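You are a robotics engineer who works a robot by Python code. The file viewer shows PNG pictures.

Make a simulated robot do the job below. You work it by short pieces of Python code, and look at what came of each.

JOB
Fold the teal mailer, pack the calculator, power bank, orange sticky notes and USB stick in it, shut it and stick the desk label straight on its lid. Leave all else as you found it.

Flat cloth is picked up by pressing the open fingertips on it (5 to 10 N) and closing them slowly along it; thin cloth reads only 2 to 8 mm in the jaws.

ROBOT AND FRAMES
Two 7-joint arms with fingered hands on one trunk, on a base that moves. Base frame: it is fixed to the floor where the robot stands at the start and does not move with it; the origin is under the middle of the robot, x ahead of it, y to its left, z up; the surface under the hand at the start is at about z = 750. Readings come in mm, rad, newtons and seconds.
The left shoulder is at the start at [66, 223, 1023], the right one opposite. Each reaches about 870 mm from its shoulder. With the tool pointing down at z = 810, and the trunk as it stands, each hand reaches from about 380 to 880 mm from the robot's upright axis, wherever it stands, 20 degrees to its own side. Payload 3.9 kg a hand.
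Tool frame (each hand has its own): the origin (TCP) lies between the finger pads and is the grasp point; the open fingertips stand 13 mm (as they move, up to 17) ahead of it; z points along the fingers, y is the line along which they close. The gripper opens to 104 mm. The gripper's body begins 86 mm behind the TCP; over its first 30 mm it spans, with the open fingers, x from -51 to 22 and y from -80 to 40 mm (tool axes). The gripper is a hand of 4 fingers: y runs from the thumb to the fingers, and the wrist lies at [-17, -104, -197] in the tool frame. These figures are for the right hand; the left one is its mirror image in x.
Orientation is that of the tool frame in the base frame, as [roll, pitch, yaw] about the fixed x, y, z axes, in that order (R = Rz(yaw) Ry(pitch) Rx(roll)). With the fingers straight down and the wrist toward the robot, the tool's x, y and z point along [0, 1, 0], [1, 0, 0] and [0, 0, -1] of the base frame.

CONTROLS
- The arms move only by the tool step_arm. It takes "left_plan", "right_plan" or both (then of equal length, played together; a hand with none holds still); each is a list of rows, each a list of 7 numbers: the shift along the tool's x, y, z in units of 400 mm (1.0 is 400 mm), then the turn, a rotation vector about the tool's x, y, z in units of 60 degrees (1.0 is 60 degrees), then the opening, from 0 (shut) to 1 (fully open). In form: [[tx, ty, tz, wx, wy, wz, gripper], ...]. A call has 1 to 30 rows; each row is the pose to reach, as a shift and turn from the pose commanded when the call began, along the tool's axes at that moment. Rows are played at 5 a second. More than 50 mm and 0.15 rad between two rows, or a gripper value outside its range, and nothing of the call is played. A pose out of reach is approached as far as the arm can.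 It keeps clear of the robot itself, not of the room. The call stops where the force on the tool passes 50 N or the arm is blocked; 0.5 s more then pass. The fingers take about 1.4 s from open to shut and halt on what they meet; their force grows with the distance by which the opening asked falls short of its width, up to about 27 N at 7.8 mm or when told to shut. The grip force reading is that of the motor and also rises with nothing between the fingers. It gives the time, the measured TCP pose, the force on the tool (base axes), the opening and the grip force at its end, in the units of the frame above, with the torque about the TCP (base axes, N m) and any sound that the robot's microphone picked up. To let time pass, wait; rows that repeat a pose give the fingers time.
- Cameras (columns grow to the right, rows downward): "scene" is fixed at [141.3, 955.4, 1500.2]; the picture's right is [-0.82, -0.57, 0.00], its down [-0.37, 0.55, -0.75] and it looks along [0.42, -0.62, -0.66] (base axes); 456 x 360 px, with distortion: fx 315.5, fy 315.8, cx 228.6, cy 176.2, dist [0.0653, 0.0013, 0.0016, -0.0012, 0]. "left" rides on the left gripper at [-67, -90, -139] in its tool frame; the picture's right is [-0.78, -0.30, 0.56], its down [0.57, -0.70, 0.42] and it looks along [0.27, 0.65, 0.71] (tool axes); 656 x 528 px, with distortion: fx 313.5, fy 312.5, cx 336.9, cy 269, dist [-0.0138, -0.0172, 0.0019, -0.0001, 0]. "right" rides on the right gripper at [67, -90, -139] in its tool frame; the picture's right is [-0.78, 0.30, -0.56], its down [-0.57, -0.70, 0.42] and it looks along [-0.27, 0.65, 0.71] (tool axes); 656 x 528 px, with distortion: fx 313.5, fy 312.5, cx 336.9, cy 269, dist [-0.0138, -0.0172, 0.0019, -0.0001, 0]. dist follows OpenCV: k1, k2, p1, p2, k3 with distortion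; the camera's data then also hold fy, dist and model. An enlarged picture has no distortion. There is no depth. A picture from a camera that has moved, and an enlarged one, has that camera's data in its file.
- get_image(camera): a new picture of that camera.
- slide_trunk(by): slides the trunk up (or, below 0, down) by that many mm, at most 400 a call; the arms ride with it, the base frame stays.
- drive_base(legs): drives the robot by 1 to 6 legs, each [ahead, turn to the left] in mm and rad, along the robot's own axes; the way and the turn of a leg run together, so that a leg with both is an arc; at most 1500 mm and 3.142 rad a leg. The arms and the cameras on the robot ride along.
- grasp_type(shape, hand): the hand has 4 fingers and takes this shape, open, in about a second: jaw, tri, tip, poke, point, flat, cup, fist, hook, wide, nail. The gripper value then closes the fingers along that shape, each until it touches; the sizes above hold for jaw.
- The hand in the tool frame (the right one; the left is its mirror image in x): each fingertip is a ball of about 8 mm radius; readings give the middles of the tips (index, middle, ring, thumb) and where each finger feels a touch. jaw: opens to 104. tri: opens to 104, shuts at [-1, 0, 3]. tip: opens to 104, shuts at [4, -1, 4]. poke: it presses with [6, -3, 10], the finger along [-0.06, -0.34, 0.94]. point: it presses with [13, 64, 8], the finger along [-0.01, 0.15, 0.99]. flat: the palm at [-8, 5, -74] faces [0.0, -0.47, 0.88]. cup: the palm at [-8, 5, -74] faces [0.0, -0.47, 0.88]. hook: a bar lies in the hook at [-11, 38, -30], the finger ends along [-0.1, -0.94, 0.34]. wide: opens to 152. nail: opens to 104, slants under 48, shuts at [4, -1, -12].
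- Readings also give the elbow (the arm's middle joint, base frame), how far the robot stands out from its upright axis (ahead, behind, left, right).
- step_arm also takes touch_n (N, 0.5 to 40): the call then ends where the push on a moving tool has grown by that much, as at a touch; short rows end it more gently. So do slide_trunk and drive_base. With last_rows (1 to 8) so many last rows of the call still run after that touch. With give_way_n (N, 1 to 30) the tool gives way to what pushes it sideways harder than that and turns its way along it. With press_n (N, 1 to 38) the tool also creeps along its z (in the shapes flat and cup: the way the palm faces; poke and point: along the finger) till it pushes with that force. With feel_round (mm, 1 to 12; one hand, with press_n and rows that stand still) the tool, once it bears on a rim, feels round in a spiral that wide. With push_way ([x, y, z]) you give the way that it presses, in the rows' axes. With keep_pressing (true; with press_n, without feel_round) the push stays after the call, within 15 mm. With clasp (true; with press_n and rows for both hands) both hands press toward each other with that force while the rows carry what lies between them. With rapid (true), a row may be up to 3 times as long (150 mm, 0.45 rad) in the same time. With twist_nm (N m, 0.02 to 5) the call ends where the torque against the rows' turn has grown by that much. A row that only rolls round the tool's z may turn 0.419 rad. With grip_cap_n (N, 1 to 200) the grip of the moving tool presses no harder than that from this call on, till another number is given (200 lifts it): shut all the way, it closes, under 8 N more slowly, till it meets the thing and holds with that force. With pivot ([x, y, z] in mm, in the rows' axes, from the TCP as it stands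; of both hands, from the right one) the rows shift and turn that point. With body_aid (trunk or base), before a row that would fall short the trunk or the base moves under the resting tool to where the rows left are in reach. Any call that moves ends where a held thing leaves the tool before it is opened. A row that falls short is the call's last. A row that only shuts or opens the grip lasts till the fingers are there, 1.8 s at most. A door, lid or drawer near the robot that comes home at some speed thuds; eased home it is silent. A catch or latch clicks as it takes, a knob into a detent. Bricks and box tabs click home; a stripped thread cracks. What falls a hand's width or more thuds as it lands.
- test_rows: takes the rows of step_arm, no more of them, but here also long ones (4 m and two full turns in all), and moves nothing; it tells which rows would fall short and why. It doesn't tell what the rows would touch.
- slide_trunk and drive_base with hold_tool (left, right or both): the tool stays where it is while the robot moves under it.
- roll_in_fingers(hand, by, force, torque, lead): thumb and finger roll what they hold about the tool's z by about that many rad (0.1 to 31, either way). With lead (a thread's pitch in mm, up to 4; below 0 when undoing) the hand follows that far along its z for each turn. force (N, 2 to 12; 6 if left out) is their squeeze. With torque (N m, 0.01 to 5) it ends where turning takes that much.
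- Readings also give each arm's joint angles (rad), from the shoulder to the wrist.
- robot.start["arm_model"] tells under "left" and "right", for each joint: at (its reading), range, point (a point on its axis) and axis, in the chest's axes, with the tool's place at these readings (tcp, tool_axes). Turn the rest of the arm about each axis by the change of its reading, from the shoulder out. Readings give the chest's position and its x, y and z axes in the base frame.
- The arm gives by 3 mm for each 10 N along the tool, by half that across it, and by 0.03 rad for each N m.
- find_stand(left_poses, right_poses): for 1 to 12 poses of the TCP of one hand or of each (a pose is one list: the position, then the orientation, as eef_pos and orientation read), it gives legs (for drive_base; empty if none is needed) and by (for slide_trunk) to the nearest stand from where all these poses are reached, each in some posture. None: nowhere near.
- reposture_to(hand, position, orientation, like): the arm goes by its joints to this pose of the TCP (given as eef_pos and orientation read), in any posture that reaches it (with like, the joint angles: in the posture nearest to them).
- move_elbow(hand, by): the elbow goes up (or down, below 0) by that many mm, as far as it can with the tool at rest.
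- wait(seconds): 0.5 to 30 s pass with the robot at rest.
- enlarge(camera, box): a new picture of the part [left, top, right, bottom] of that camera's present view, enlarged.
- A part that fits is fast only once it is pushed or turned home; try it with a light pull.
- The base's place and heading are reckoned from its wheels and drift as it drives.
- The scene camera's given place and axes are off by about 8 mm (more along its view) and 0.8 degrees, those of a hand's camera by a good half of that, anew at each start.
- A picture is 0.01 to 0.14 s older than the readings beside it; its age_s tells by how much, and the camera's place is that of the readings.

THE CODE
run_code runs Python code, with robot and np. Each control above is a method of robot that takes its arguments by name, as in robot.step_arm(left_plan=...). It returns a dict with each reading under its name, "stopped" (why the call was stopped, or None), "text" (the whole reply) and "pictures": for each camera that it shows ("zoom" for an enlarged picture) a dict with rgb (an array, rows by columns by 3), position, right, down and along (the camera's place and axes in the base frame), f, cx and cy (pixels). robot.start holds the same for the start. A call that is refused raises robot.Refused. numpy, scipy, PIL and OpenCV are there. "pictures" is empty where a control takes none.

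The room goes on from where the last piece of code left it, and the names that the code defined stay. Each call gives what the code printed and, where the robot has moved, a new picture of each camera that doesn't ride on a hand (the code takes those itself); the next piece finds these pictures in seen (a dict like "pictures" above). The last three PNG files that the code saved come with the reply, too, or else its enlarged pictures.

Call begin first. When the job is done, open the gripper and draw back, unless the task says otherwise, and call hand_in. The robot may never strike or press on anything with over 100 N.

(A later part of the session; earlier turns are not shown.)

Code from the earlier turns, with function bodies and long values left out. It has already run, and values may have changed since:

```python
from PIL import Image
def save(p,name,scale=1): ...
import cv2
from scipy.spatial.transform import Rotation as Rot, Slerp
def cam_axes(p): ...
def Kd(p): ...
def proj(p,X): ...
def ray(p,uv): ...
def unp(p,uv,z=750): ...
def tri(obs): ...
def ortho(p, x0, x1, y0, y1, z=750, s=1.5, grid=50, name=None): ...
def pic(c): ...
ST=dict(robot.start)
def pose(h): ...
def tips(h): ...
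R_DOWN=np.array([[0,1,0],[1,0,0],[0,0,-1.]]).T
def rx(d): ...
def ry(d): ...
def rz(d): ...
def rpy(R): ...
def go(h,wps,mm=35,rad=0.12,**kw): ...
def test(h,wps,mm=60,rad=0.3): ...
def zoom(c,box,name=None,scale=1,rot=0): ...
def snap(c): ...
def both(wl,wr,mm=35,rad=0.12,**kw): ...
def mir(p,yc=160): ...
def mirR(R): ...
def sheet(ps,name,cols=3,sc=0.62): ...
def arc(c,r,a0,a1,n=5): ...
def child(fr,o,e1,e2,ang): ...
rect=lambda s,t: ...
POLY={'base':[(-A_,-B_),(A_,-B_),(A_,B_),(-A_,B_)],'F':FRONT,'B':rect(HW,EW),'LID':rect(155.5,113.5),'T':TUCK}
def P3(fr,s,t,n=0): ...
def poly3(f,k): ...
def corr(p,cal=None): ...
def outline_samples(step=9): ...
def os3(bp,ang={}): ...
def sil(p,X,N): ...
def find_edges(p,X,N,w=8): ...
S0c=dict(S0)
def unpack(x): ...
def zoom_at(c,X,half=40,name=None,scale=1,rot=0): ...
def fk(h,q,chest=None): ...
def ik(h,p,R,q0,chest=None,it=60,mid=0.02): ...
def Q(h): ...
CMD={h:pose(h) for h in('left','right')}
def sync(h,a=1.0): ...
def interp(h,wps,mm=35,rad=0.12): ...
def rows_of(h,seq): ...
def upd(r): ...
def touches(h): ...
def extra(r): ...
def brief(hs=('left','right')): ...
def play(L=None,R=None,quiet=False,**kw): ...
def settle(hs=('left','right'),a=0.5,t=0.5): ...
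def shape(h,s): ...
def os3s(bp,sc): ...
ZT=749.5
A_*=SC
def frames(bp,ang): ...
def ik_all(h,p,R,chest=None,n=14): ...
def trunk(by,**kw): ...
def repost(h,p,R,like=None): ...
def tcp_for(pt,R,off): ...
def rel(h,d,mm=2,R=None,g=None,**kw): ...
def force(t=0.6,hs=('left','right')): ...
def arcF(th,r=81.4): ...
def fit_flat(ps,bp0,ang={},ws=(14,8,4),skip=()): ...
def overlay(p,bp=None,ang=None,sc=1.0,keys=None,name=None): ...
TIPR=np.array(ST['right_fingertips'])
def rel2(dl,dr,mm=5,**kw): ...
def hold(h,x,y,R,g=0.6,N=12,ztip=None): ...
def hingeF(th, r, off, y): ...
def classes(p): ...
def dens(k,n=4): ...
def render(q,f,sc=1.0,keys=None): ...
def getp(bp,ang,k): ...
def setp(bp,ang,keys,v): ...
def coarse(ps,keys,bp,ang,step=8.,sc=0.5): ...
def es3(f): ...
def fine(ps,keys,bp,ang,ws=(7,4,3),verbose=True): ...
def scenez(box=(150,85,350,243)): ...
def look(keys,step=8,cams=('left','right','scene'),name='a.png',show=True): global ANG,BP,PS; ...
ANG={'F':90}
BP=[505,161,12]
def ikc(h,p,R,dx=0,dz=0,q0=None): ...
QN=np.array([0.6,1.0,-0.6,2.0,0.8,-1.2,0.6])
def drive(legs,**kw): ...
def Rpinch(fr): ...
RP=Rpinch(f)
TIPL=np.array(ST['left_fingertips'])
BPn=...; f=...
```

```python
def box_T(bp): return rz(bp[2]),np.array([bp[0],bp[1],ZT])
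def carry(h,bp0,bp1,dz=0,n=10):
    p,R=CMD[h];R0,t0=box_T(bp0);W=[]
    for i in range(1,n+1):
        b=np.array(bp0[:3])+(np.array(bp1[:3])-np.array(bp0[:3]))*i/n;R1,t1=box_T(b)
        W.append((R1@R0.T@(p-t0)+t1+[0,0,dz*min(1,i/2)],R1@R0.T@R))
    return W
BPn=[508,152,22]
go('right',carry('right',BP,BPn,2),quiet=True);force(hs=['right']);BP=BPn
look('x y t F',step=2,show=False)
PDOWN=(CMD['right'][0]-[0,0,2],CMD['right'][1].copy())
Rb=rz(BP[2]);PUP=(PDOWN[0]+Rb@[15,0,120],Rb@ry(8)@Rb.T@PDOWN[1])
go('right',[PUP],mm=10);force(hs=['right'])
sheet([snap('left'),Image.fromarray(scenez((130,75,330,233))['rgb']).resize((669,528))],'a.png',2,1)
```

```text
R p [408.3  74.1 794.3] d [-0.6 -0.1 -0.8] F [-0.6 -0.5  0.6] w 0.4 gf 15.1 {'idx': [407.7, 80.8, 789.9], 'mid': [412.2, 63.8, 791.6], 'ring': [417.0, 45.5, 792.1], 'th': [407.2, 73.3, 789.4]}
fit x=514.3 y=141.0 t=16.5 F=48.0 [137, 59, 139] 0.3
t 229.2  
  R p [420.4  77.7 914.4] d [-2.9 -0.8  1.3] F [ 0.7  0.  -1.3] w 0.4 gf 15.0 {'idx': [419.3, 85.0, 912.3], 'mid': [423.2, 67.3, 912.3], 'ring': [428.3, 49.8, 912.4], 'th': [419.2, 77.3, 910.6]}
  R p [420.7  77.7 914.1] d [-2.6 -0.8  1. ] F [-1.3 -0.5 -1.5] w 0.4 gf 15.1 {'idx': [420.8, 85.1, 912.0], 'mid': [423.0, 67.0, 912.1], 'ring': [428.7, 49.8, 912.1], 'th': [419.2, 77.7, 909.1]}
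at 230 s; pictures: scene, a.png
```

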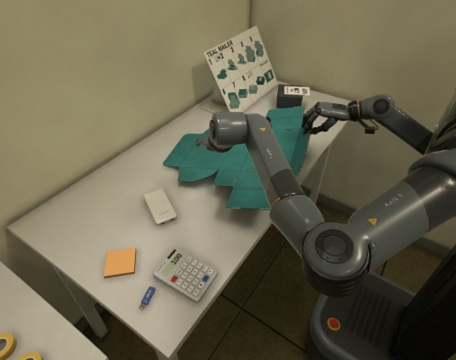

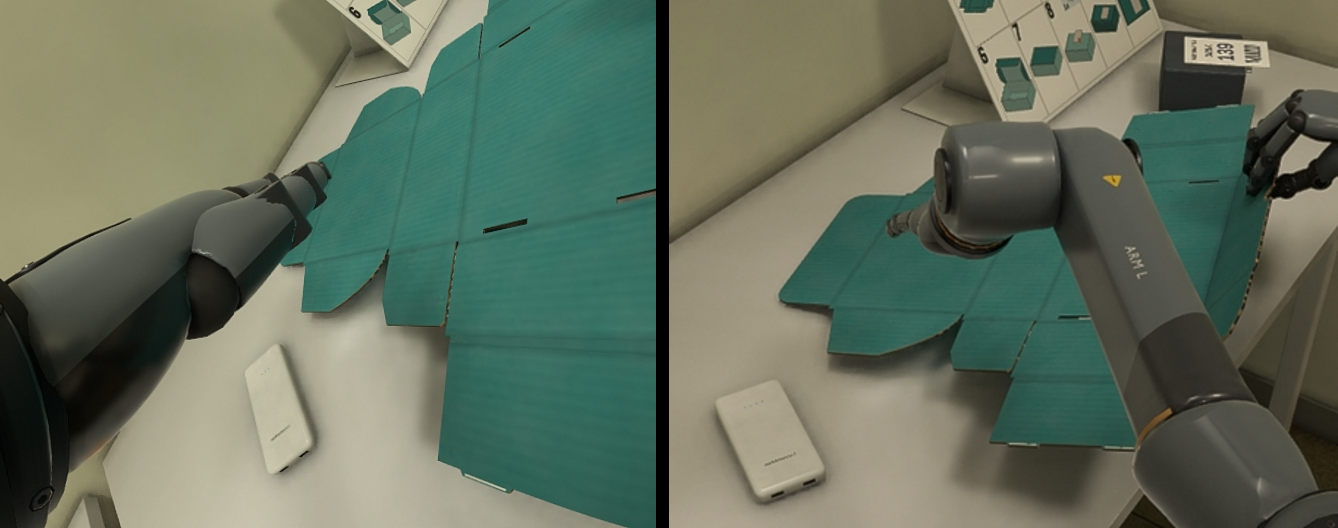

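```python
_frames=frames
def frames(bp,ang):
    f=_frames(bp,ang)
    if not any(ang.get(k,0) for k in('z','pitch','roll')):return f
    Rb=rz(bp[2]);R=Rb@ry(ang.get('pitch',0))@rx(ang.get('roll',0))@Rb.T;c=f['base'][0]
    return {k:(c+R@(v[0]-c)+[0,0,ang.get('z',0)],R@v[1],R@v[2],R@v[3]) for k,v in f.items()}
ANG={'F':50,'z':98,'pitch':16,'B':3,'LID':2};BP=[522,143,16.5]
look('x y t z pitch roll F B LID',step=4)
f=frames(BP,ANG);print(poly3(f,'DL')[4:],poly3(f,'BL')[2:5],poly3(f,'T')[[3,4,7,8]])
```

```text
fit x=513.6 y=141.2 t=16.5 z=88.6 pitch=16.6 roll=0.1 F=44.9 B=3.3 LID=1.9 [96, 46, 87] 0.29
[[648.7 352.8 790.5]
 [660.9 368.1 787.2]
 [677.9 384.3 783. ]
 [729.6 399.6 772.1]
 [773.6 338.9 766.9]] [[537.4 358.  814.3]
 [591.6 374.1 801. ]
 [610.3 352.6 798.1]] [[900.7 143.2 753.2]
 [906.2 149.9 751.7]
 [858.1 334.8 750.7]
 [854.  342.5 751.1]]
at 230 s; pictures: a.png
```

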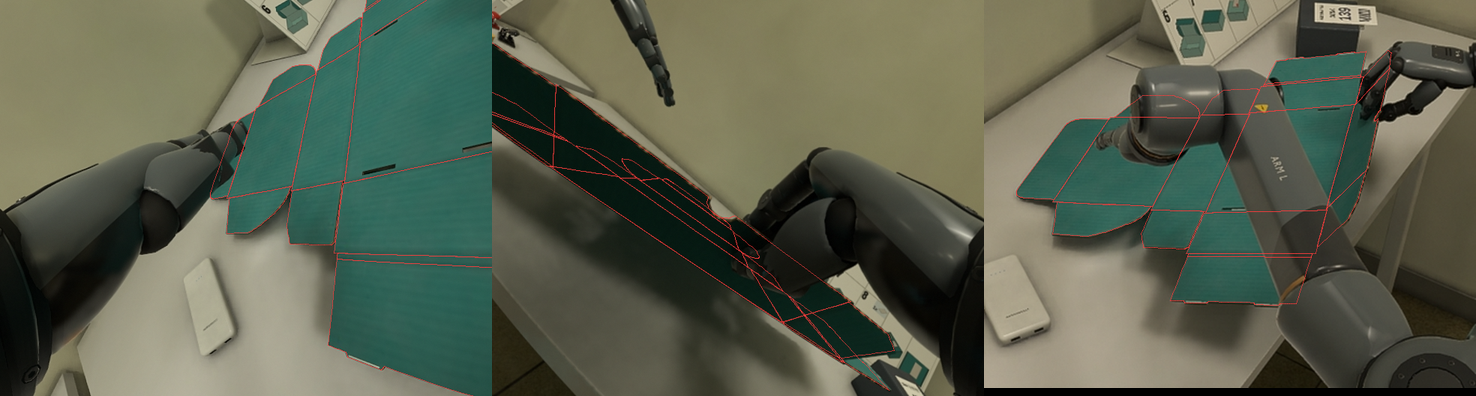

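```python
def B3(u,v,z,bp=None):
    bp=bp or BP;return rz(bp[2])@np.array([u,v,0.])+[bp[0],bp[1],z]
go('right',[(CMD['right'][0]+[0,0,10],Rb@ry(-5)@Rb.T@CMD['right'][1])],mm=4)
RFL=rz(BP[2]-76)@ry(-4)@R_DOWN
W=[(tcp_for(B3(228,215,860),RFL,TIPL[0]),RFL),(tcp_for(B3(228,210,769),RFL,TIPL[0]),RFL),(tcp_for(B3(232,152,767),RFL,TIPL[0]),RFL)]
test('left',W)
go('left',W[:1],mm=25,quiet=True);go('left',W[1:2],mm=10,touch_n=4);force();print(tips('left'))
look('x y t z pitch roll F B LID',step=2)
f=frames(BP,ANG);print(poly3(f,'DL')[4:])
```

```text
t 230.8  
  R p [421.2  77.7 924.7] d [-2.1 -0.8  1.6] F [-0.3  0.1 -1.6] w 0.2 gf 14.9 {'idx': [419.6, 85.0, 923.1], 'mid': [424.6, 67.5, 923.1], 'ring': [429.5, 50.1, 922.9], 'th': [420.3, 77.2, 919.0]}
every row is in reach
left fingertips at the last pose, as now bent (base frame): [[692.0, 351.0, 767.0], [721.0, 357.0, 763.0], [741.0, 379.0, 766.0], [650.0, 375.0, 787.0]]
t 236.8  
  L p [638.8 496.8 738.3] d [-0.5  0.1  0.7] F [-0.6  0.  -0.3] w 0.0 gf 0.2 
  L p [639.1 496.3 738.1] d [-0.2 -0.4  0.5] F [ 0.3  0.4 -0.1] w 0.0 gf 0.1 
  R p [421.   77.6 924.5] d [-2.3 -0.9  1.4] F [-0.9 -0.1 -1.2] w 0.1 gf 15.3 {'idx': [419.5, 84.6, 922.2], 'mid': [425.2, 67.3, 923.3], 'ring': [428.4, 50.3, 923.9], 'th': [420.2, 77.6, 919.7]}
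[[672.6 407.2 769.7]
 [701.9 412.4 764.7]
 [721.4 434.2 768. ]
 [631.  430.4 788.6]]
fit x=513.4 y=140.3 t=16.5 z=97.6 pitch=18.4 roll=0.1 F=42.4 B=3.8 LID=2.2 [44, 65, 114] 0.14
[[647.5 351.4 794.9]
 [659.6 366.7 791.4]
 [676.6 382.9 786.8]
 [728.1 398.1 774.9]
 [771.9 337.3 769.3]]
at 237 s; pictures: scene, a.png
```

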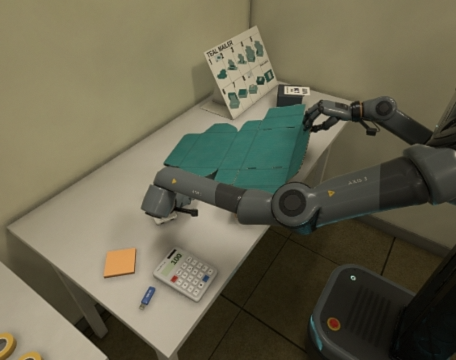

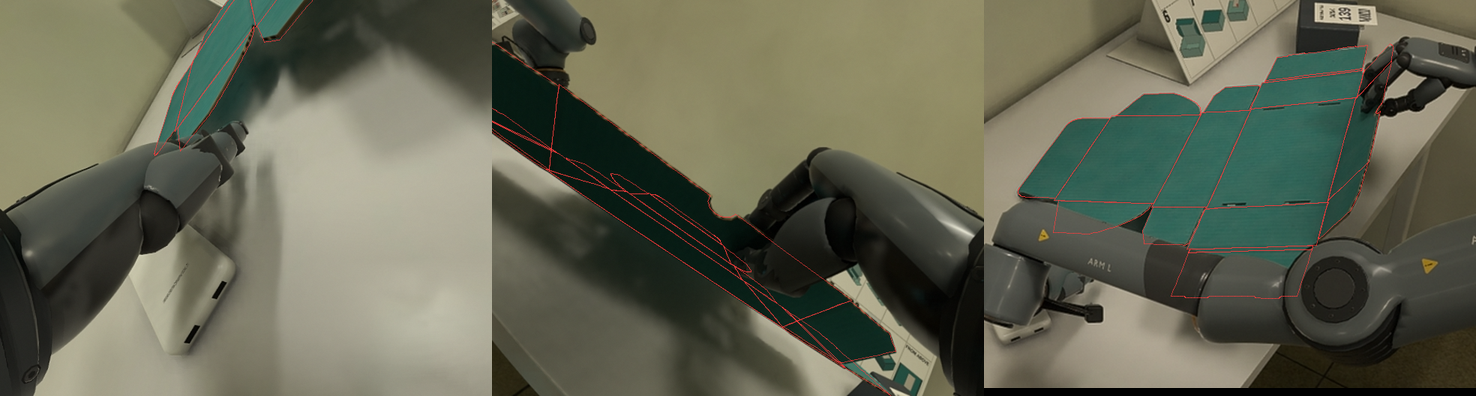

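```python
go('left',[(tcp_for(B3(234,150,767),RFL,TIPL[0]),RFL)],mm=6,touch_n=4);force(hs=['left'])
go('right',[(PDOWN[0]+[0,0,1],PDOWN[1])],mm=8,quiet=True);force()
ANG={'F':47,'B':8,'LID':3};BP=[514,141,16.5]
look('x y t z pitch F B LID DL',step=3)
```

```text
t 240.3  
  L p [661.  439.6 736.1] d [-1.1 -0.3  0.5] F [ 0.5  0.2 -0.5] w 0.0 gf 0.0 {'mid': [717.1, 367.4, 784.3]}
  L p [661.  439.8 735.7] d [-1.1 -0.1  0.1] F [-0.6 -0.1  0.3] w 0.0 gf 0.0 
  L p [661.  439.8 735.6] d [-1.1 -0.1  0. ] F [ 0.8  0.7 -1.2] w 0.0 gf 0.0 {'mid': [722.6, 350.6, 769.0]}
  R p [408.4  72.4 794.4] d [-0.5 -1.8  0.3] F [ 0.5 -0.1 -0.3] w 0.1 gf 15.1 {'idx': [408.3, 80.9, 790.8], 'mid': [412.3, 63.7, 790.0], 'th': [407.0, 71.1, 789.9]}
fit x=520.9 y=129.8 t=9.4 z=3.6 pitch=-0.1 F=44.3 B=2.9 LID=1.9 DL=3.7 [73, 71, 136] 0.23
at 245 s; pictures: scene, a.png
```

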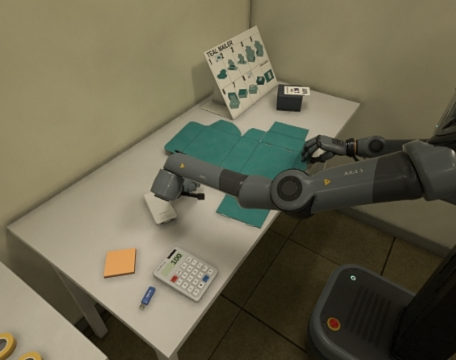

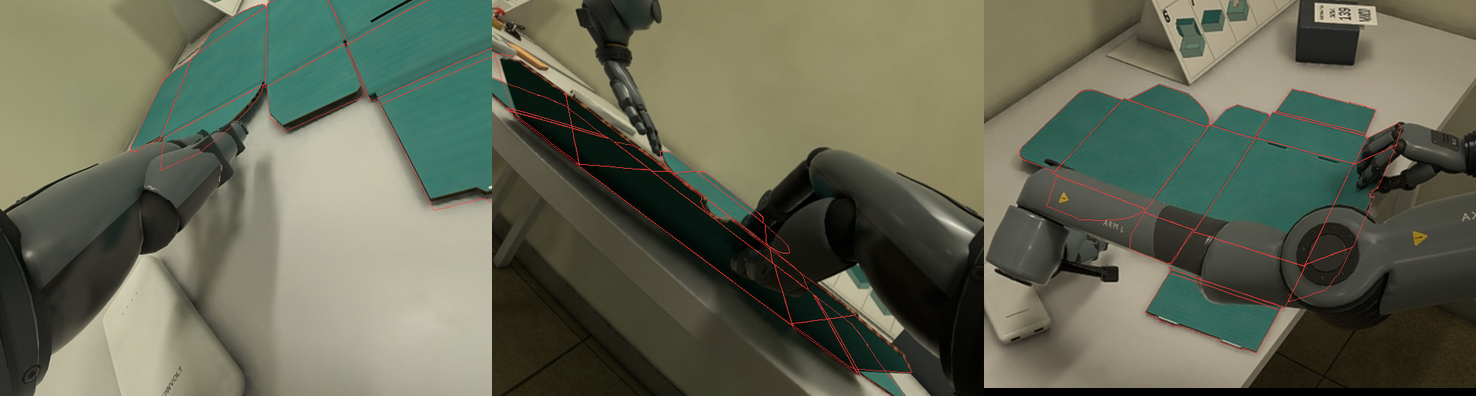

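```python
go('right',[(None,None,0)],grip_cap_n=25,quiet=True)
go('left',[(CMD['left'][0]+[-12,30,0],)],mm=8,quiet=True)
ANG={'F':47};look('x y t F',step=2,show=False)
BPn=[BP[0]-18,BP[1]+12,BP[2]+9]
go('right',carry('right',BP,BPn,2),quiet=True);BP=BPn
look('x y t F',step=2,show=False)
PDOWN=(CMD['right'][0]-[0,0,2],CMD['right'][1].copy())
Rb=rz(BP[2]);PUP=(PDOWN[0]+Rb@[15,0,130],Rb@ry(6)@Rb.T@PDOWN[1])
print(tips('left'),poly3(frames(BP,ANG),'DL')[4:])
look('',name='a.png')
```

```text
fit x=520.5 y=130.9 t=10.9 F=48.0 [79, 62, 147] 0.34
fit x=502.3 y=141.9 t=19.5 F=50.3 [67, 62, 126] 0.41
[[683.  380.  769.2]
 [712.4 385.7 765.5]
 [731.8 407.  767.5]
 [641.4 403.2 788.1]] [[632.2 362.3 750.3]
 [643.8 378.3 750.3]
 [660.4 395.5 750.3]
 [712.2 413.9 750.3]
 [759.8 355.7 750.3]]
at 250 s; pictures: scene, a.png
```

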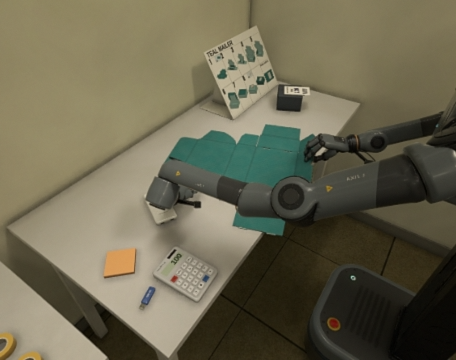

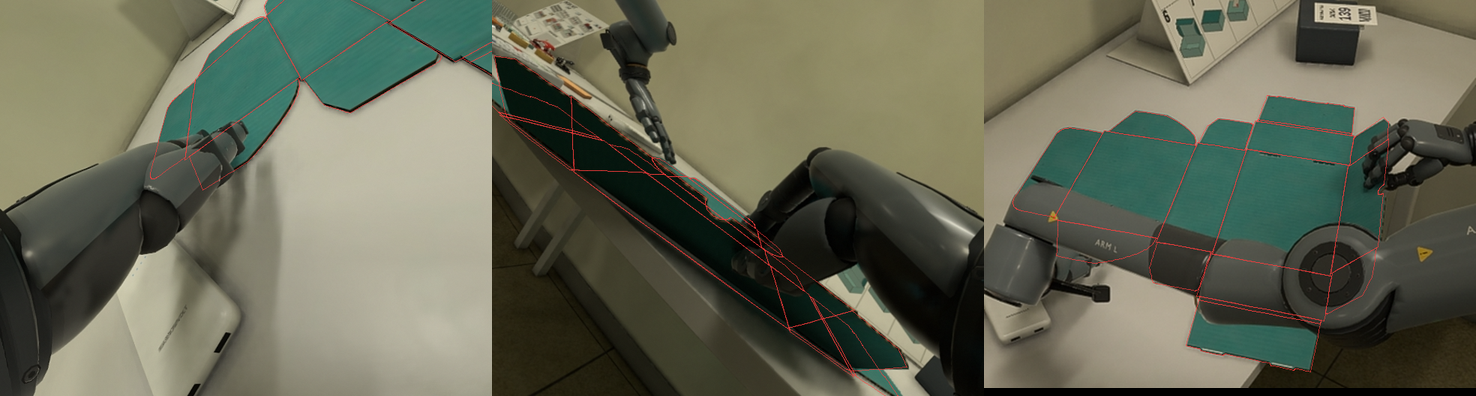

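```python
RFL=rz(BP[2]-80)@ry(-13)@R_DOWN
go('left',[(tcp_for(B3(236,206,800),RFL,TIPL[0]),RFL)],mm=8,quiet=True);settle(['left']);print(tips('left'))
PUP=(PDOWN[0]+Rb@[28,0,160],Rb@ry(18)@Rb.T@PDOWN[1])
test('right',[PUP]);
z=zoom_at('left',[660,520,760],120,'a.png')
S4=zoom_at('scene',[700,510,760],40)
sheet([z,ortho(corr(S0c),600,840,420,620,z=765,s=2.6,grid=20)],'a.png',2,1)
```

```text
[[656.5 414.  799.2]
 [686.2 418.6 797.2]
 [706.1 439.7 798. ]
 [614.2 440.4 811.5]]
every row is in reach
right fingertips at the last pose, as now bent (base frame): [[427.0, 87.0, 953.0], [435.0, 71.0, 953.0], [442.0, 53.0, 954.0], [419.0, 75.0, 948.0]]
at 253 s; pictures: scene, a.png
```

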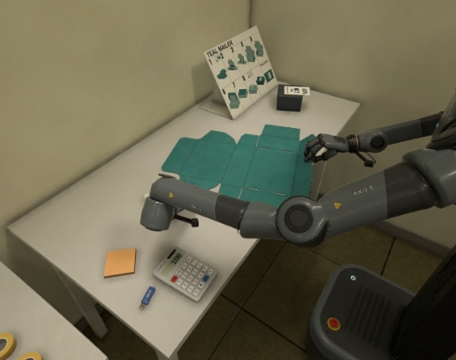

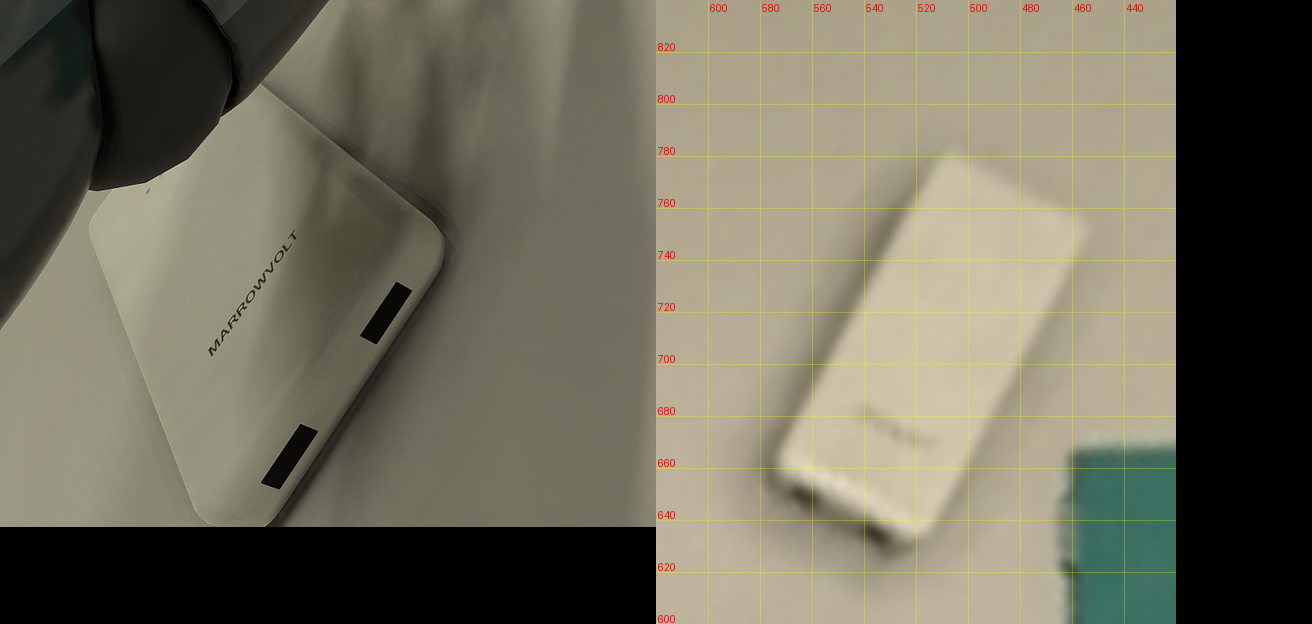

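```python
go('right',[PUP],mm=10);force(hs=['right'])
go('left',[(tcp_for(B3(240,210,772),RFL,TIPL[0]),RFL)],mm=6,touch_n=4)
BPd=list(BP);ANG={'F':43,'z':125,'pitch':23,'B':4,'LID':2};BP=[BP[0]+10,BP[1]+3,BP[2]]
look('x y t z pitch roll F B LID',step=3)
f=frames(BP,ANG);print(poly3(f,'DL')[4:]);print(tips('left'))
```

```text
t 256.3  
  R p [425.6  77.9 955.7] d [-1.9 -0.9  1.6] F [ 0.1  0.3 -0.2] w 0.1 gf 25.0 {'idx': [422.6, 85.2, 952.1], 'mid': [430.5, 68.2, 952.2], 'ring': [437.0, 50.9, 953.1], 'th': [422.9, 75.0, 950.9]}
  R p [425.5  77.8 955.5] d [-2.  -1.   1.4] F [0.7 0.  0.2] w 0.1 gf 24.9 {'idx': [423.3, 84.6, 951.8], 'mid': [429.8, 68.3, 951.7], 'ring': [436.2, 50.7, 952.5], 'th': [422.7, 75.2, 950.8]}
t 258.6  
  L p [629.2 504.7 726.7] d [-0.8  0.1  0.4] F [ 0.8  1.2 -0.1] w 0.0 gf 0.0 {'mid': [684.2, 419.3, 766.2]}
fit x=503.4 y=144.9 t=21.7 z=117.8 pitch=21.4 roll=-3.4 F=45.6 B=2.3 LID=5.3 [43, 87, 134] 0.22
[[610.9 364.9 794.6]
 [621.2 381.1 790.1]
 [636.3 398.8 784.4]
 [685.7 418.9 771.2]
 [736.1 363.2 769. ]]
[[657.5 420.3 772.9]
 [687.3 424.9 770.9]
 [707.  445.9 771.6]
 [615.2 446.6 784.9]]
at 259 s; pictures: scene, a.png
```

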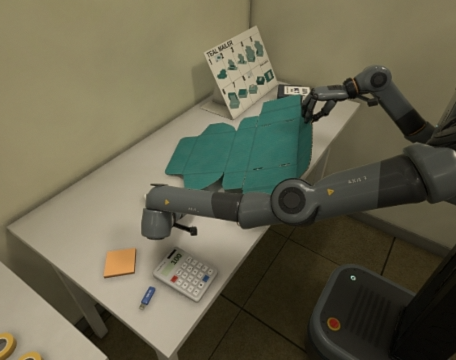

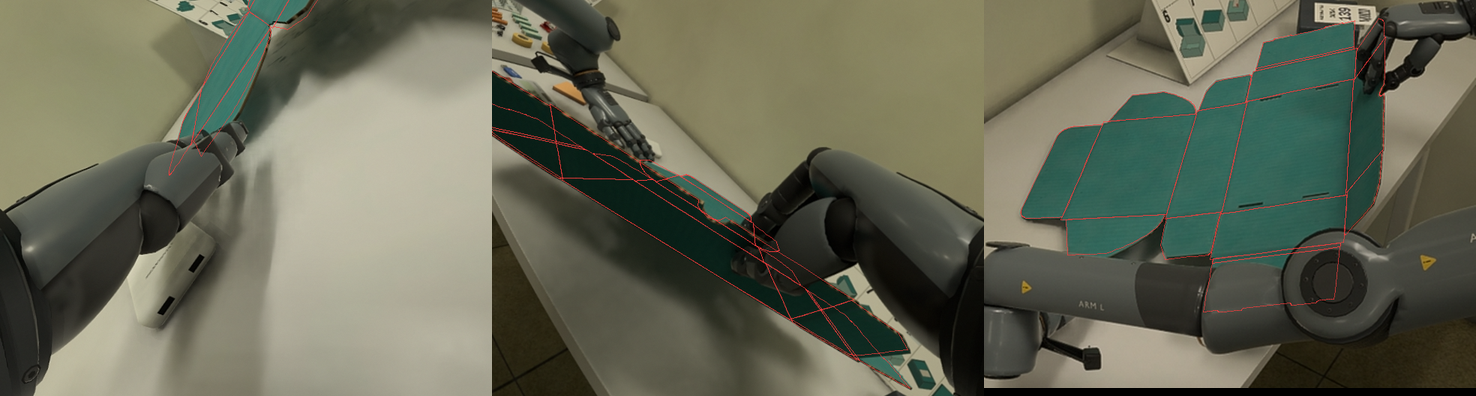

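```python
rel('left',[-14,16,0],mm=4,quiet=True);force(hs=['left'])
look('x y t z pitch roll F B LID',step=2,show=False)
f=frames(BP,ANG);print(poly3(f,'DL')[2:]);print(tips('left'))
rel('left',[-8,-3,-7],mm=3,touch_n=3);force(hs=['left'])
look('x y t z pitch roll F B LID',step=0);print(tips('left'))
```

```text
L p [615.6 521.8 727. ] d [-0.4  1.2  0.7] F [-0.6 -0.4 -0.4] w 0.0 gf 0.1 
fit x=502.7 y=146.9 t=21.3 z=118.2 pitch=21.6 roll=-2.2 F=45.3 B=1.1 LID=6.5 [41, 105, 139] 0.26
[[599.8 335.1 802.8]
 [603.9 349.8 800. ]
 [612.1 366.2 796.1]
 [622.6 382.4 791.8]
 [637.9 400.  786.2]
 [687.5 419.6 772.9]
 [737.1 363.2 769.3]]
[[643.8 437.2 772.8]
 [673.6 441.8 770.8]
 [693.4 462.8 771.6]
 [601.6 463.5 785. ]]
t 261.9  
  L p [606.4 516.9 719.4] d [-1.6 -0.7  0.1] F [ 0.2  0.5 -0.2] w 0.0 gf 0.0 
  L p [606.7 516.9 719.7] d [-1.3 -0.7  0.4] F [-0.8 -0.2  0.3] w 0.0 gf 0.0 
fit x=503.5 y=145.9 t=21.6 z=116.9 pitch=22.2 roll=-2.0 F=44.2 B=3.0 LID=4.9 [37, 85, 145] 0.22
[[634.9 432.3 765.5]
 [664.7 436.9 763.5]
 [684.5 457.9 764.3]
 [592.7 458.6 777.7]]
at 263 s; pictures: scene, a.png
```

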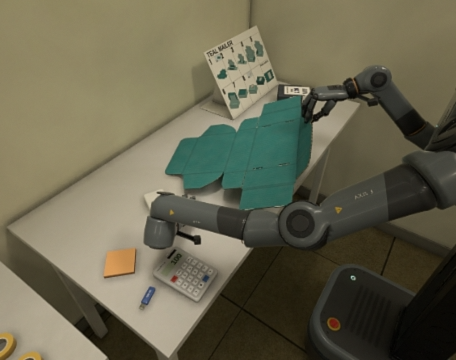

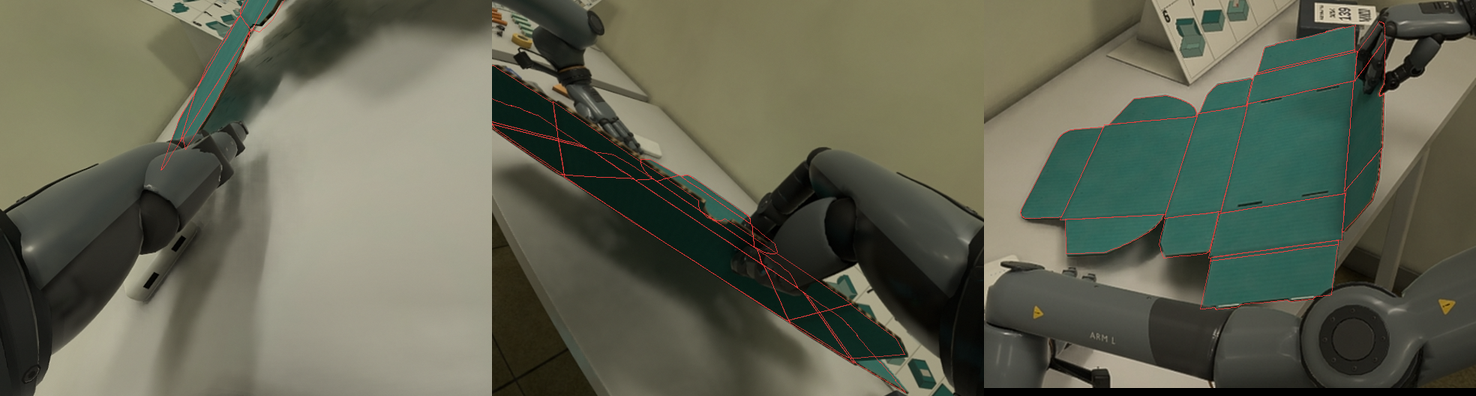

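```python
go('left',[(tcp_for([636,410,764],RFL,TIPL[0]),RFL),(tcp_for([650,378,766],RFL,TIPL[0]),RFL),(tcp_for([664,350,778],RFL,TIPL[0]),RFL)],mm=5,touch_n=4);force(hs=['left'])
look('x y t z pitch roll F B LID',step=2,show=False)
go('right',[(PDOWN[0]+[0,0,1],PDOWN[1])],mm=8,quiet=True);force()
ANG={'F':47,'B':8,'LID':3};BP=list(BPd)
look('x y t z roll F B LID DL',step=3)
```

```text
t 266.8  
  L p [635.5 434.9 734. ] d [-0.   0.3  1.7] F [-0.8  0.  -0.9] w 0.0 gf 0.1 {'mid': [683.8, 375.4, 801.8]}
  L p [635.3 435.  733.8] d [-0.2  0.4  1.5] F [0.  0.3 0.5] w 0.0 gf 0.1 {'mid': [682.3, 376.3, 801.2]}
fit x=512.6 y=137.4 t=14.6 z=120.6 pitch=21.5 roll=-0.5 F=44.1 B=4.7 LID=1.5 [67, 83, 125] 0.28
  L p [635.5 434.7 733.5] d [-0.   0.1  1.2] F [ 0.2  0.4 -1.8] w 0.0 gf 0.1 {'mid': [683.1, 372.1, 800.4]}
  R p [400.8  69.1 796.9] d [-0.3 -0.4  1.8] F [-0.5 -0.2 -0.8] w 0.1 gf 24.8 {'idx': [399.8, 77.7, 794.2], 'mid': [406.1, 60.3, 792.6], 'ring': [409.4, 42.0, 791.7], 'th': [398.9, 66.9, 792.6]}
fit x=508.2 y=138.0 t=14.2 z=20.0 roll=1.3 F=32.2 B=6.8 LID=2.9 DL=3.7 [76, 59, 113] 0.28
at 273 s; pictures: scene, a.png
```

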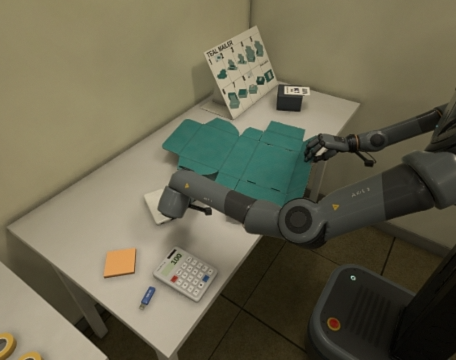

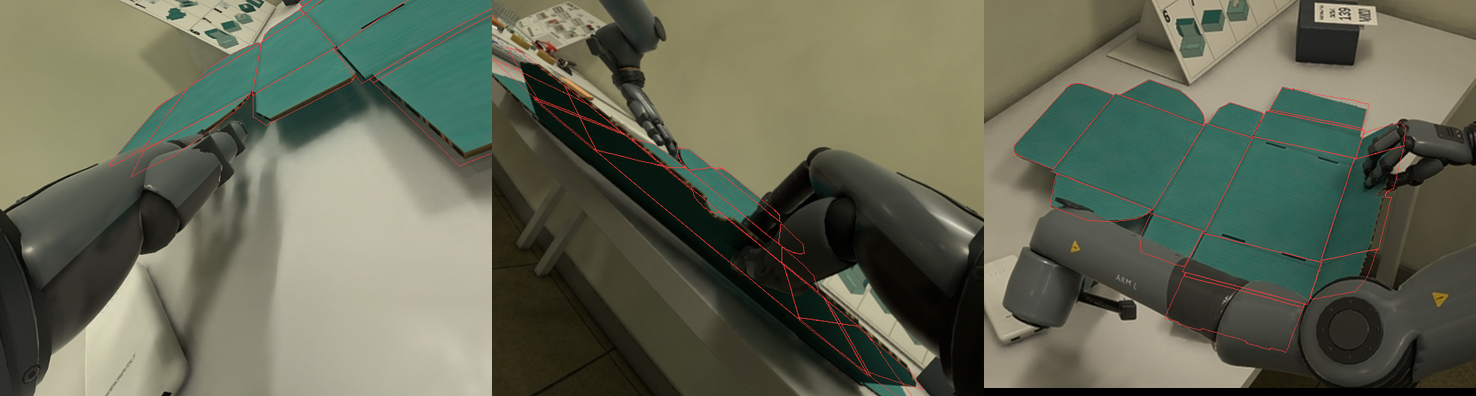

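```python
rel('left',[0,0,-7],quiet=True)
ANG={'F':45,'B':3,'LID':2,'z':10,'pitch':-6,'roll':2}
go('right',[(None,None,0.35)],grip_cap_n=200,quiet=True)
p,R=CMD['right'];go('right',[(p-R[:,2]*60,),(p-R[:,2]*60+[20,-60,70],rz(45)@R_DOWN)],mm=15,quiet=True)
shape('right','flat');settle(['right']);TIPR=np.array(ST['right_fingertips']);print(TIPR.tolist())
look('x y t z pitch roll F B LID DL',step=3);force()
```

```text
[[16.3, 95.0, -23.1], [-10.1, 104.3, -19.1], [-38.8, 97.6, -23.5], [40.6, 56.2, -45.6]]
fit x=522.9 y=131.9 t=10.0 z=1.7 pitch=0.8 roll=-0.2 F=45.5 B=1.6 LID=-0.7 DL=-0.3 [78, 145, 170] 0.35
  L p [635.2 435.5 725.4] d [-0.3  0.9  0.1] F [ 0.4 -0.1  0. ] w 0.0 gf 0.0 
  R p [385.  -10.8 909.2] d [-0.7  0.3 -0. ] F [0.  0.1 0.1] w 0.0 gf 0.0
at 281 s; pictures: scene, a.png
```

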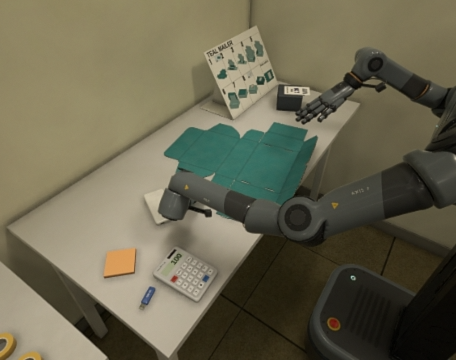

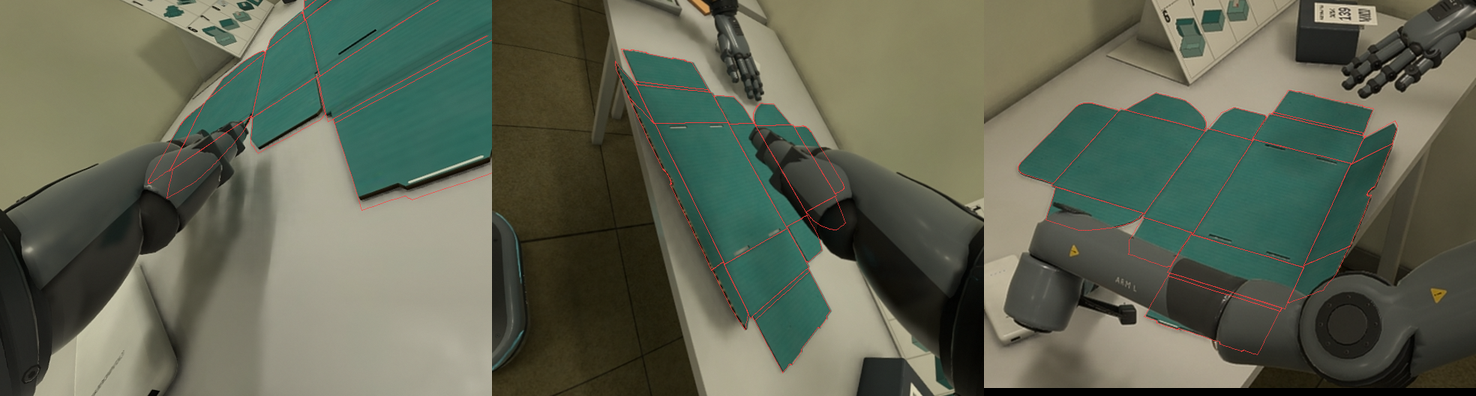

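```python
rel('left',[-15,30,0],mm=8,quiet=True);rel('left',[0,0,140],mm=25,quiet=True)
shape('left','jaw');shape('right','jaw');both([(None,None,0.6)],[(None,None,0.4)],quiet=True);settle()
ANG={'F':46};look('x y t F',step=2,show=False)
pt=B3(120,45,0);RLH=rz(BP[2]-82)@R_DOWN
hold('left',pt[0],pt[1],RLH,0.6,N=20)
look('x y t F',step=0,show=False)
f=frames(BP,ANG)['F'];RP=Rpinch(f)
go('right',[(P3(f,125,-30),RP),(P3(f,58,-30),RP)],mm=15,quiet=True);force(hs=['right'])
go('right',[(None,None,0)],grip_cap_n=25);force()
def about(pt,axis,deg,p,R,frac=1.):
    Q_=Rot.from_rotvec(np.array(axis)*np.radians(deg)).as_matrix();Q2=Rot.from_rotvec(np.array(axis)*np.radians(deg*frac)).as_matrix()
    return (pt+Q_@(p-pt),Q2@R)
P0=(CMD['right'][0].copy(),CMD['right'][1].copy());HB=B3(A_,0,750.3);AX=rz(BP[2])@np.array([0,1.,0])
test('right',[about(HB,AX,d,*P0) for d in range(10,71,10)]);print(ST['left_elbow'])
look('',name='a.png')
```

```text
fit x=521.2 y=130.0 t=10.0 F=48.2 [137, 95, 142] 0.45
t 295.2 STOP: stopped in row 8 (left hand): the force on the tool changed by as much as was asked; the commanded pose now li 
  L p [631.7 195.7 766.5] d [0. 0. 0.] F [-0.2  0.2  0.2] w 64.7 gf 0.1 {'mid': [655.5, 161.6, 753.3]}
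  L p [631.1 194.  765.2] d [-0.1  0.5 -0.1] F [-4.8  2.3 19.7] w 62.2 gf 0.1 {'idx': [630.5, 148.5, 753.6], 'mid': [653.7, 161.2, 753.7], 'th': [613.2, 236.4, 753.1]}
fit x=523.1 y=131.3 t=9.8 F=47.4 [43, 93, 176] 0.38
  R p [406.6  80.1 796.7] d [-2.2 -1.   3.7] F [-0.1  0.1 -0.1] w 41.4 gf 0.0 
t 304.0  
  R p [408.5  80.6 793.4] d [-0.3 -0.5  0.4] F [-1.3  1.2  2.7] w 0.0 gf 25.3 {'idx': [407.5, 86.9, 788.8], 'mid': [411.8, 69.4, 789.4], 'ring': [413.2, 50.2, 791.3], 'th': [406.3, 79.7, 788.7]}
  L p [632.2 193.9 764.8] d [ 1.   0.4 -0.5] F [ 1.3  0.3 21.1] w 61.0 gf 0.5 {'idx': [630.1, 152.2, 752.8], 'mid': [653.6, 160.6, 752.4], 'th': [613.9, 235.3, 752.6]}
  R p [408.3  80.6 793.2] d [-0.5 -0.5  0.2] F [-1.   1.6  2.5] w 0.0 gf 24.9 {'idx': [408.9, 87.9, 789.1], 'mid': [411.9, 70.4, 789.1], 'ring': [412.9, 50.7, 790.7], 'th': [405.6, 80.9, 787.9]}
every row is in reach
right fingertips at the last pose, as now bent (base frame): [[579.0, 116.0, 951.0], [584.0, 99.0, 951.0], [587.0, 80.0, 955.0], [570.0, 108.0, 958.0]]
[300.4, 436.8, 1026.4]
at 305 s; pictures: scene, a.png
```

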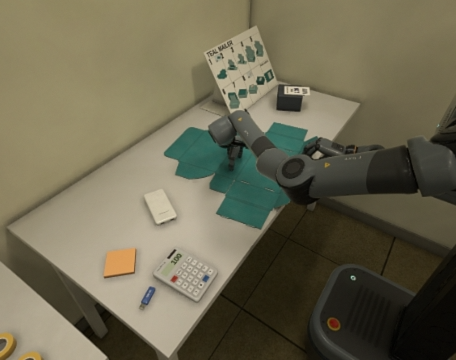

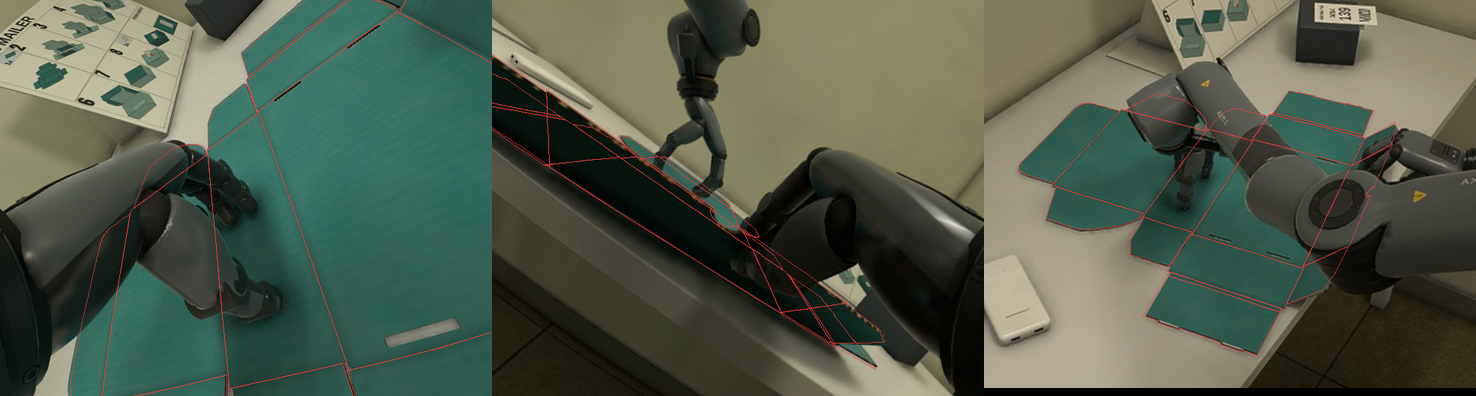

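```python
r=upd(robot.move_elbow(hand='left',by=140));print(r['stopped'],extra(r),ST['left_elbow']);force()
def cloud(f,keys=None,step=12):
    out=[];nm=[]
    for k in (keys or POLY):
        if k not in GRID:
            q=np.array(POLY[k],np.float32);g=np.array([(a,b) for a in np.arange(q[:,0].min(),q[:,0].max()+.1,8) for b in np.arange(q[:,1].min(),q[:,1].max()+.1,8)])
            g=g[[cv2.pointPolygonTest(q,(float(a),float(b)),False)>=0 for a,b in g]]
            e=np.concatenate([np.linspace(a,b,max(2,int(np.linalg.norm(b-a)/4)+1)) for a,b in zip(q,np.roll(q,-1,0))])
            GRID[k]=np.r_[g,e]
        g=GRID[k];out.append(P3(f[k],g[:,0],g[:,1]));nm+=[k]*len(g)
    return np.concatenate(out),np.array(nm)
GRID={}
def segd(X,a,b):
    d=b-a;t=np.clip((X-a)@d/max(d@d,1e-9),0,1);return np.linalg.norm(X-a-t[:,None]*d,axis=1)
def armcaps(h,q):
    P,R,pts,ax=fk(h,q);sx=1 if h=='right' else -1
    T=lambda v:P+R@np.array([sx*v[0],v[1],v[2]],float)
    return [('fore',pts[3],pts[4],55),('fore2',pts[4],pts[4]+ax[4]*((pts[5]-pts[4])@ax[4]),48),('wrist',pts[5],T([-17,-62,-141]),48),('cam',T([67,-90,-139]),T([67,-90,-139]),22)]
def armclear(h,q,f):
    X,nm=cloud(f);o=[]
    for n,a,b,r_ in armcaps(h,q):
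        d=segd(X,a,b)-r_;i=d.argmin();o.append(f'{n}:{d[i]:.0f}({nm[i]})')
    return ' '.join(o)
def tilt_about_back(d,F=47):
    c=about(HB,AX,d,B3(0,0,750.3),np.eye(3))[0]
    return frames([c[0],c[1],BP[2]],{'z':c[2]-750.3,'pitch':d,'B':d,'F':F})
for d in(40,50,60,65):print(d,armclear('left',Q('left'),tilt_about_back(d,50)))
```

```text
None  [341.7, 387.0, 1158.1]
  L p [632.4 194.4 764.7] d [ 1.2  0.9 -0.6] F [-0.6 -1.6 19.3] w 60.5 gf 0.3 {'idx': [630.3, 151.2, 752.8], 'mid': [654.8, 161.1, 751.9], 'th': [614.8, 235.5, 752.6]}
  R p [408.3  80.5 793.1] d [-0.5 -0.6  0.1] F [-1.5  2.   2.6] w 0.0 gf 25.6 {'idx': [408.8, 87.9, 789.4], 'mid': [411.5, 70.1, 788.6], 'ring': [412.5, 50.5, 790.7], 'th': [405.8, 79.9, 788.3]}
40 fore:138(FL) fore2:93(F) wrist:100(base) cam:61(F)
50 fore:123(FL) fore2:56(F) wrist:82(FL) cam:35(FL)
60 fore:122(FL) fore2:21(F) wrist:45(FL) cam:11(F)
65 fore:126(FL) fore2:6(F) wrist:26(FL) cam:-0(F)
at 307 s; pictures: scene
```

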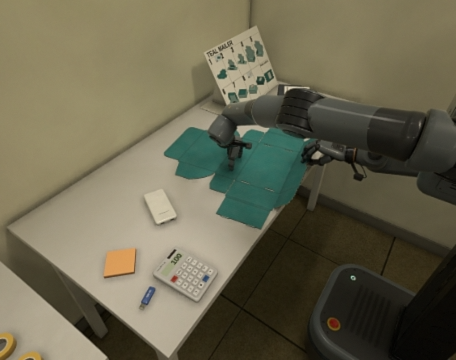

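```python
for a in (range(3,19,3),range(21,37,3),list(range(39,55,3))+[56]):
    r=go('right',[about(HB,AX,d,*P0) for d in a],quiet=True);force()
    if r['bad']:break
BPd=list(BP)
c=about(HB,AX,56,B3(0,0,750.3),np.eye(3))[0];BP=[c[0],c[1],BP[2]];ANG={'z':c[2]-750.3,'pitch':56,'B':56,'F':53}
look('x y t z pitch B F',step=2)
```

```text
L p [634.5 194.3 765.6] d [3.3 0.8 0.3] F [ 0.1 -0.5 20.5] w 60.5 gf 0.4 {'idx': [633.2, 150.8, 754.0], 'mid': [656.5, 161.0, 753.3], 'th': [616.7, 235.6, 753.8]}
  R p [432.1  84.5 854.2] d [ 0.5 -0.5  0.5] F [ 2.   0.8 -2.3] w 0.0 gf 25.1 {'idx': [431.5, 91.9, 850.0], 'mid': [434.9, 73.8, 849.8], 'ring': [437.6, 54.5, 853.6], 'th': [428.9, 83.7, 850.7]}
  L p [634.6 194.2 765.7] d [3.4 0.7 0.4] F [-1.1 -0.4 21.4] w 60.4 gf 0.5 {'idx': [633.0, 151.5, 753.6], 'mid': [655.2, 160.2, 753.3], 'th': [616.5, 235.7, 754.1]}
  R p [472.3  90.8 904.9] d [ 0.5 -1.2  0.6] F [ 2.6  0.5 -3.8] w 0.0 gf 24.8 {'idx': [470.9, 98.1, 901.0], 'mid': [473.7, 79.5, 901.4], 'ring': [476.7, 60.7, 905.0], 'th': [469.2, 90.3, 902.3]}
  L p [634.7 194.3 765.7] d [3.5 0.8 0.4] F [-0.6 -0.9 21.9] w 60.4 gf 0.6 {'idx': [632.9, 151.3, 753.3], 'mid': [655.3, 159.9, 753.5], 'th': [616.4, 235.6, 754.2]}
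  R p [529.6 101.9 943.4] d [-2.3 -0.5  0.8] F [-0.1  1.8 -2.8] w 0.0 gf 25.2 {'idx': [526.0, 108.4, 940.1], 'mid': [529.6, 90.5, 940.3], 'ring': [534.5, 72.3, 944.3], 'th': [526.2, 102.6, 942.4]}
fit x=559.6 y=134.6 t=10.2 z=63.8 pitch=54.9 B=55.6 F=47.1 [39, 136, 168] 0.26
at 315 s; pictures: scene, a.png
```

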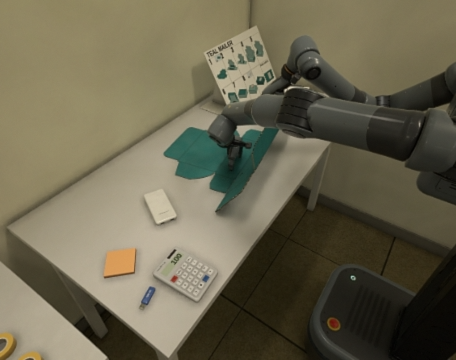

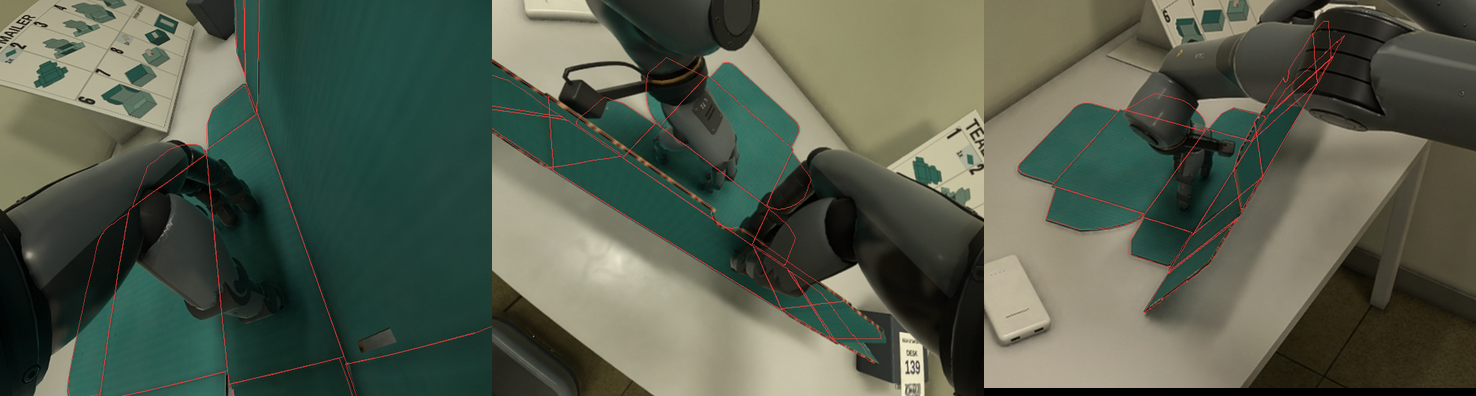

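```python
go('right',[about(HB,AX,d,*P0) for d in range(52,27,-4)],quiet=True);force()
sync('left');go('left',[(CMD['left'][0]+[0,0,60],),(CMD['left'][0]+[-20,230,150],rz(-50)@R_DOWN)],mm=20,quiet=True)
go('right',[about(HB,AX,d,*P0) for d in range(24,-1,-4)],quiet=True);force()
BP=list(BPd);ANG={'F':47,'B':25}
look('x y t F B LID',step=4)
```

```text
L p [634.2 194.2 765.6] d [3.  0.7 0.3] F [-1.7 -1.  20.4] w 60.4 gf 0.6 {'idx': [632.4, 151.6, 753.1], 'mid': [655.6, 161.7, 753.6], 'th': [616.1, 235.4, 753.9]}
  R p [450.4  87.1 885. ] d [-1.6 -1.5  1.6] F [ 1.2 -0.1  0.3] w 0.0 gf 24.9 {'idx': [450.0, 94.2, 881.0], 'mid': [452.4, 77.1, 881.6], 'ring': [454.6, 56.8, 885.3], 'th': [446.9, 86.3, 882.2]}
  L p [613.2 425.7 905.2] d [ -1.    1.5 -10.4] F [ 0.3  0.1 -0.3] w 61.5 gf 0.1 
  R p [408.2  80.2 792.4] d [-0.6 -0.9 -0.6] F [-1.1 -0.3  5.4] w 0.0 gf 24.9 {'idx': [409.1, 87.7, 789.0], 'mid': [412.6, 69.5, 788.9], 'ring': [412.2, 51.3, 791.3], 'th': [406.6, 79.7, 788.3]}
fit x=527.4 y=123.9 t=7.1 F=43.6 B=20.7 LID=0.9 [92, 72, 56] 0.31
at 324 s; pictures: scene, a.png
```

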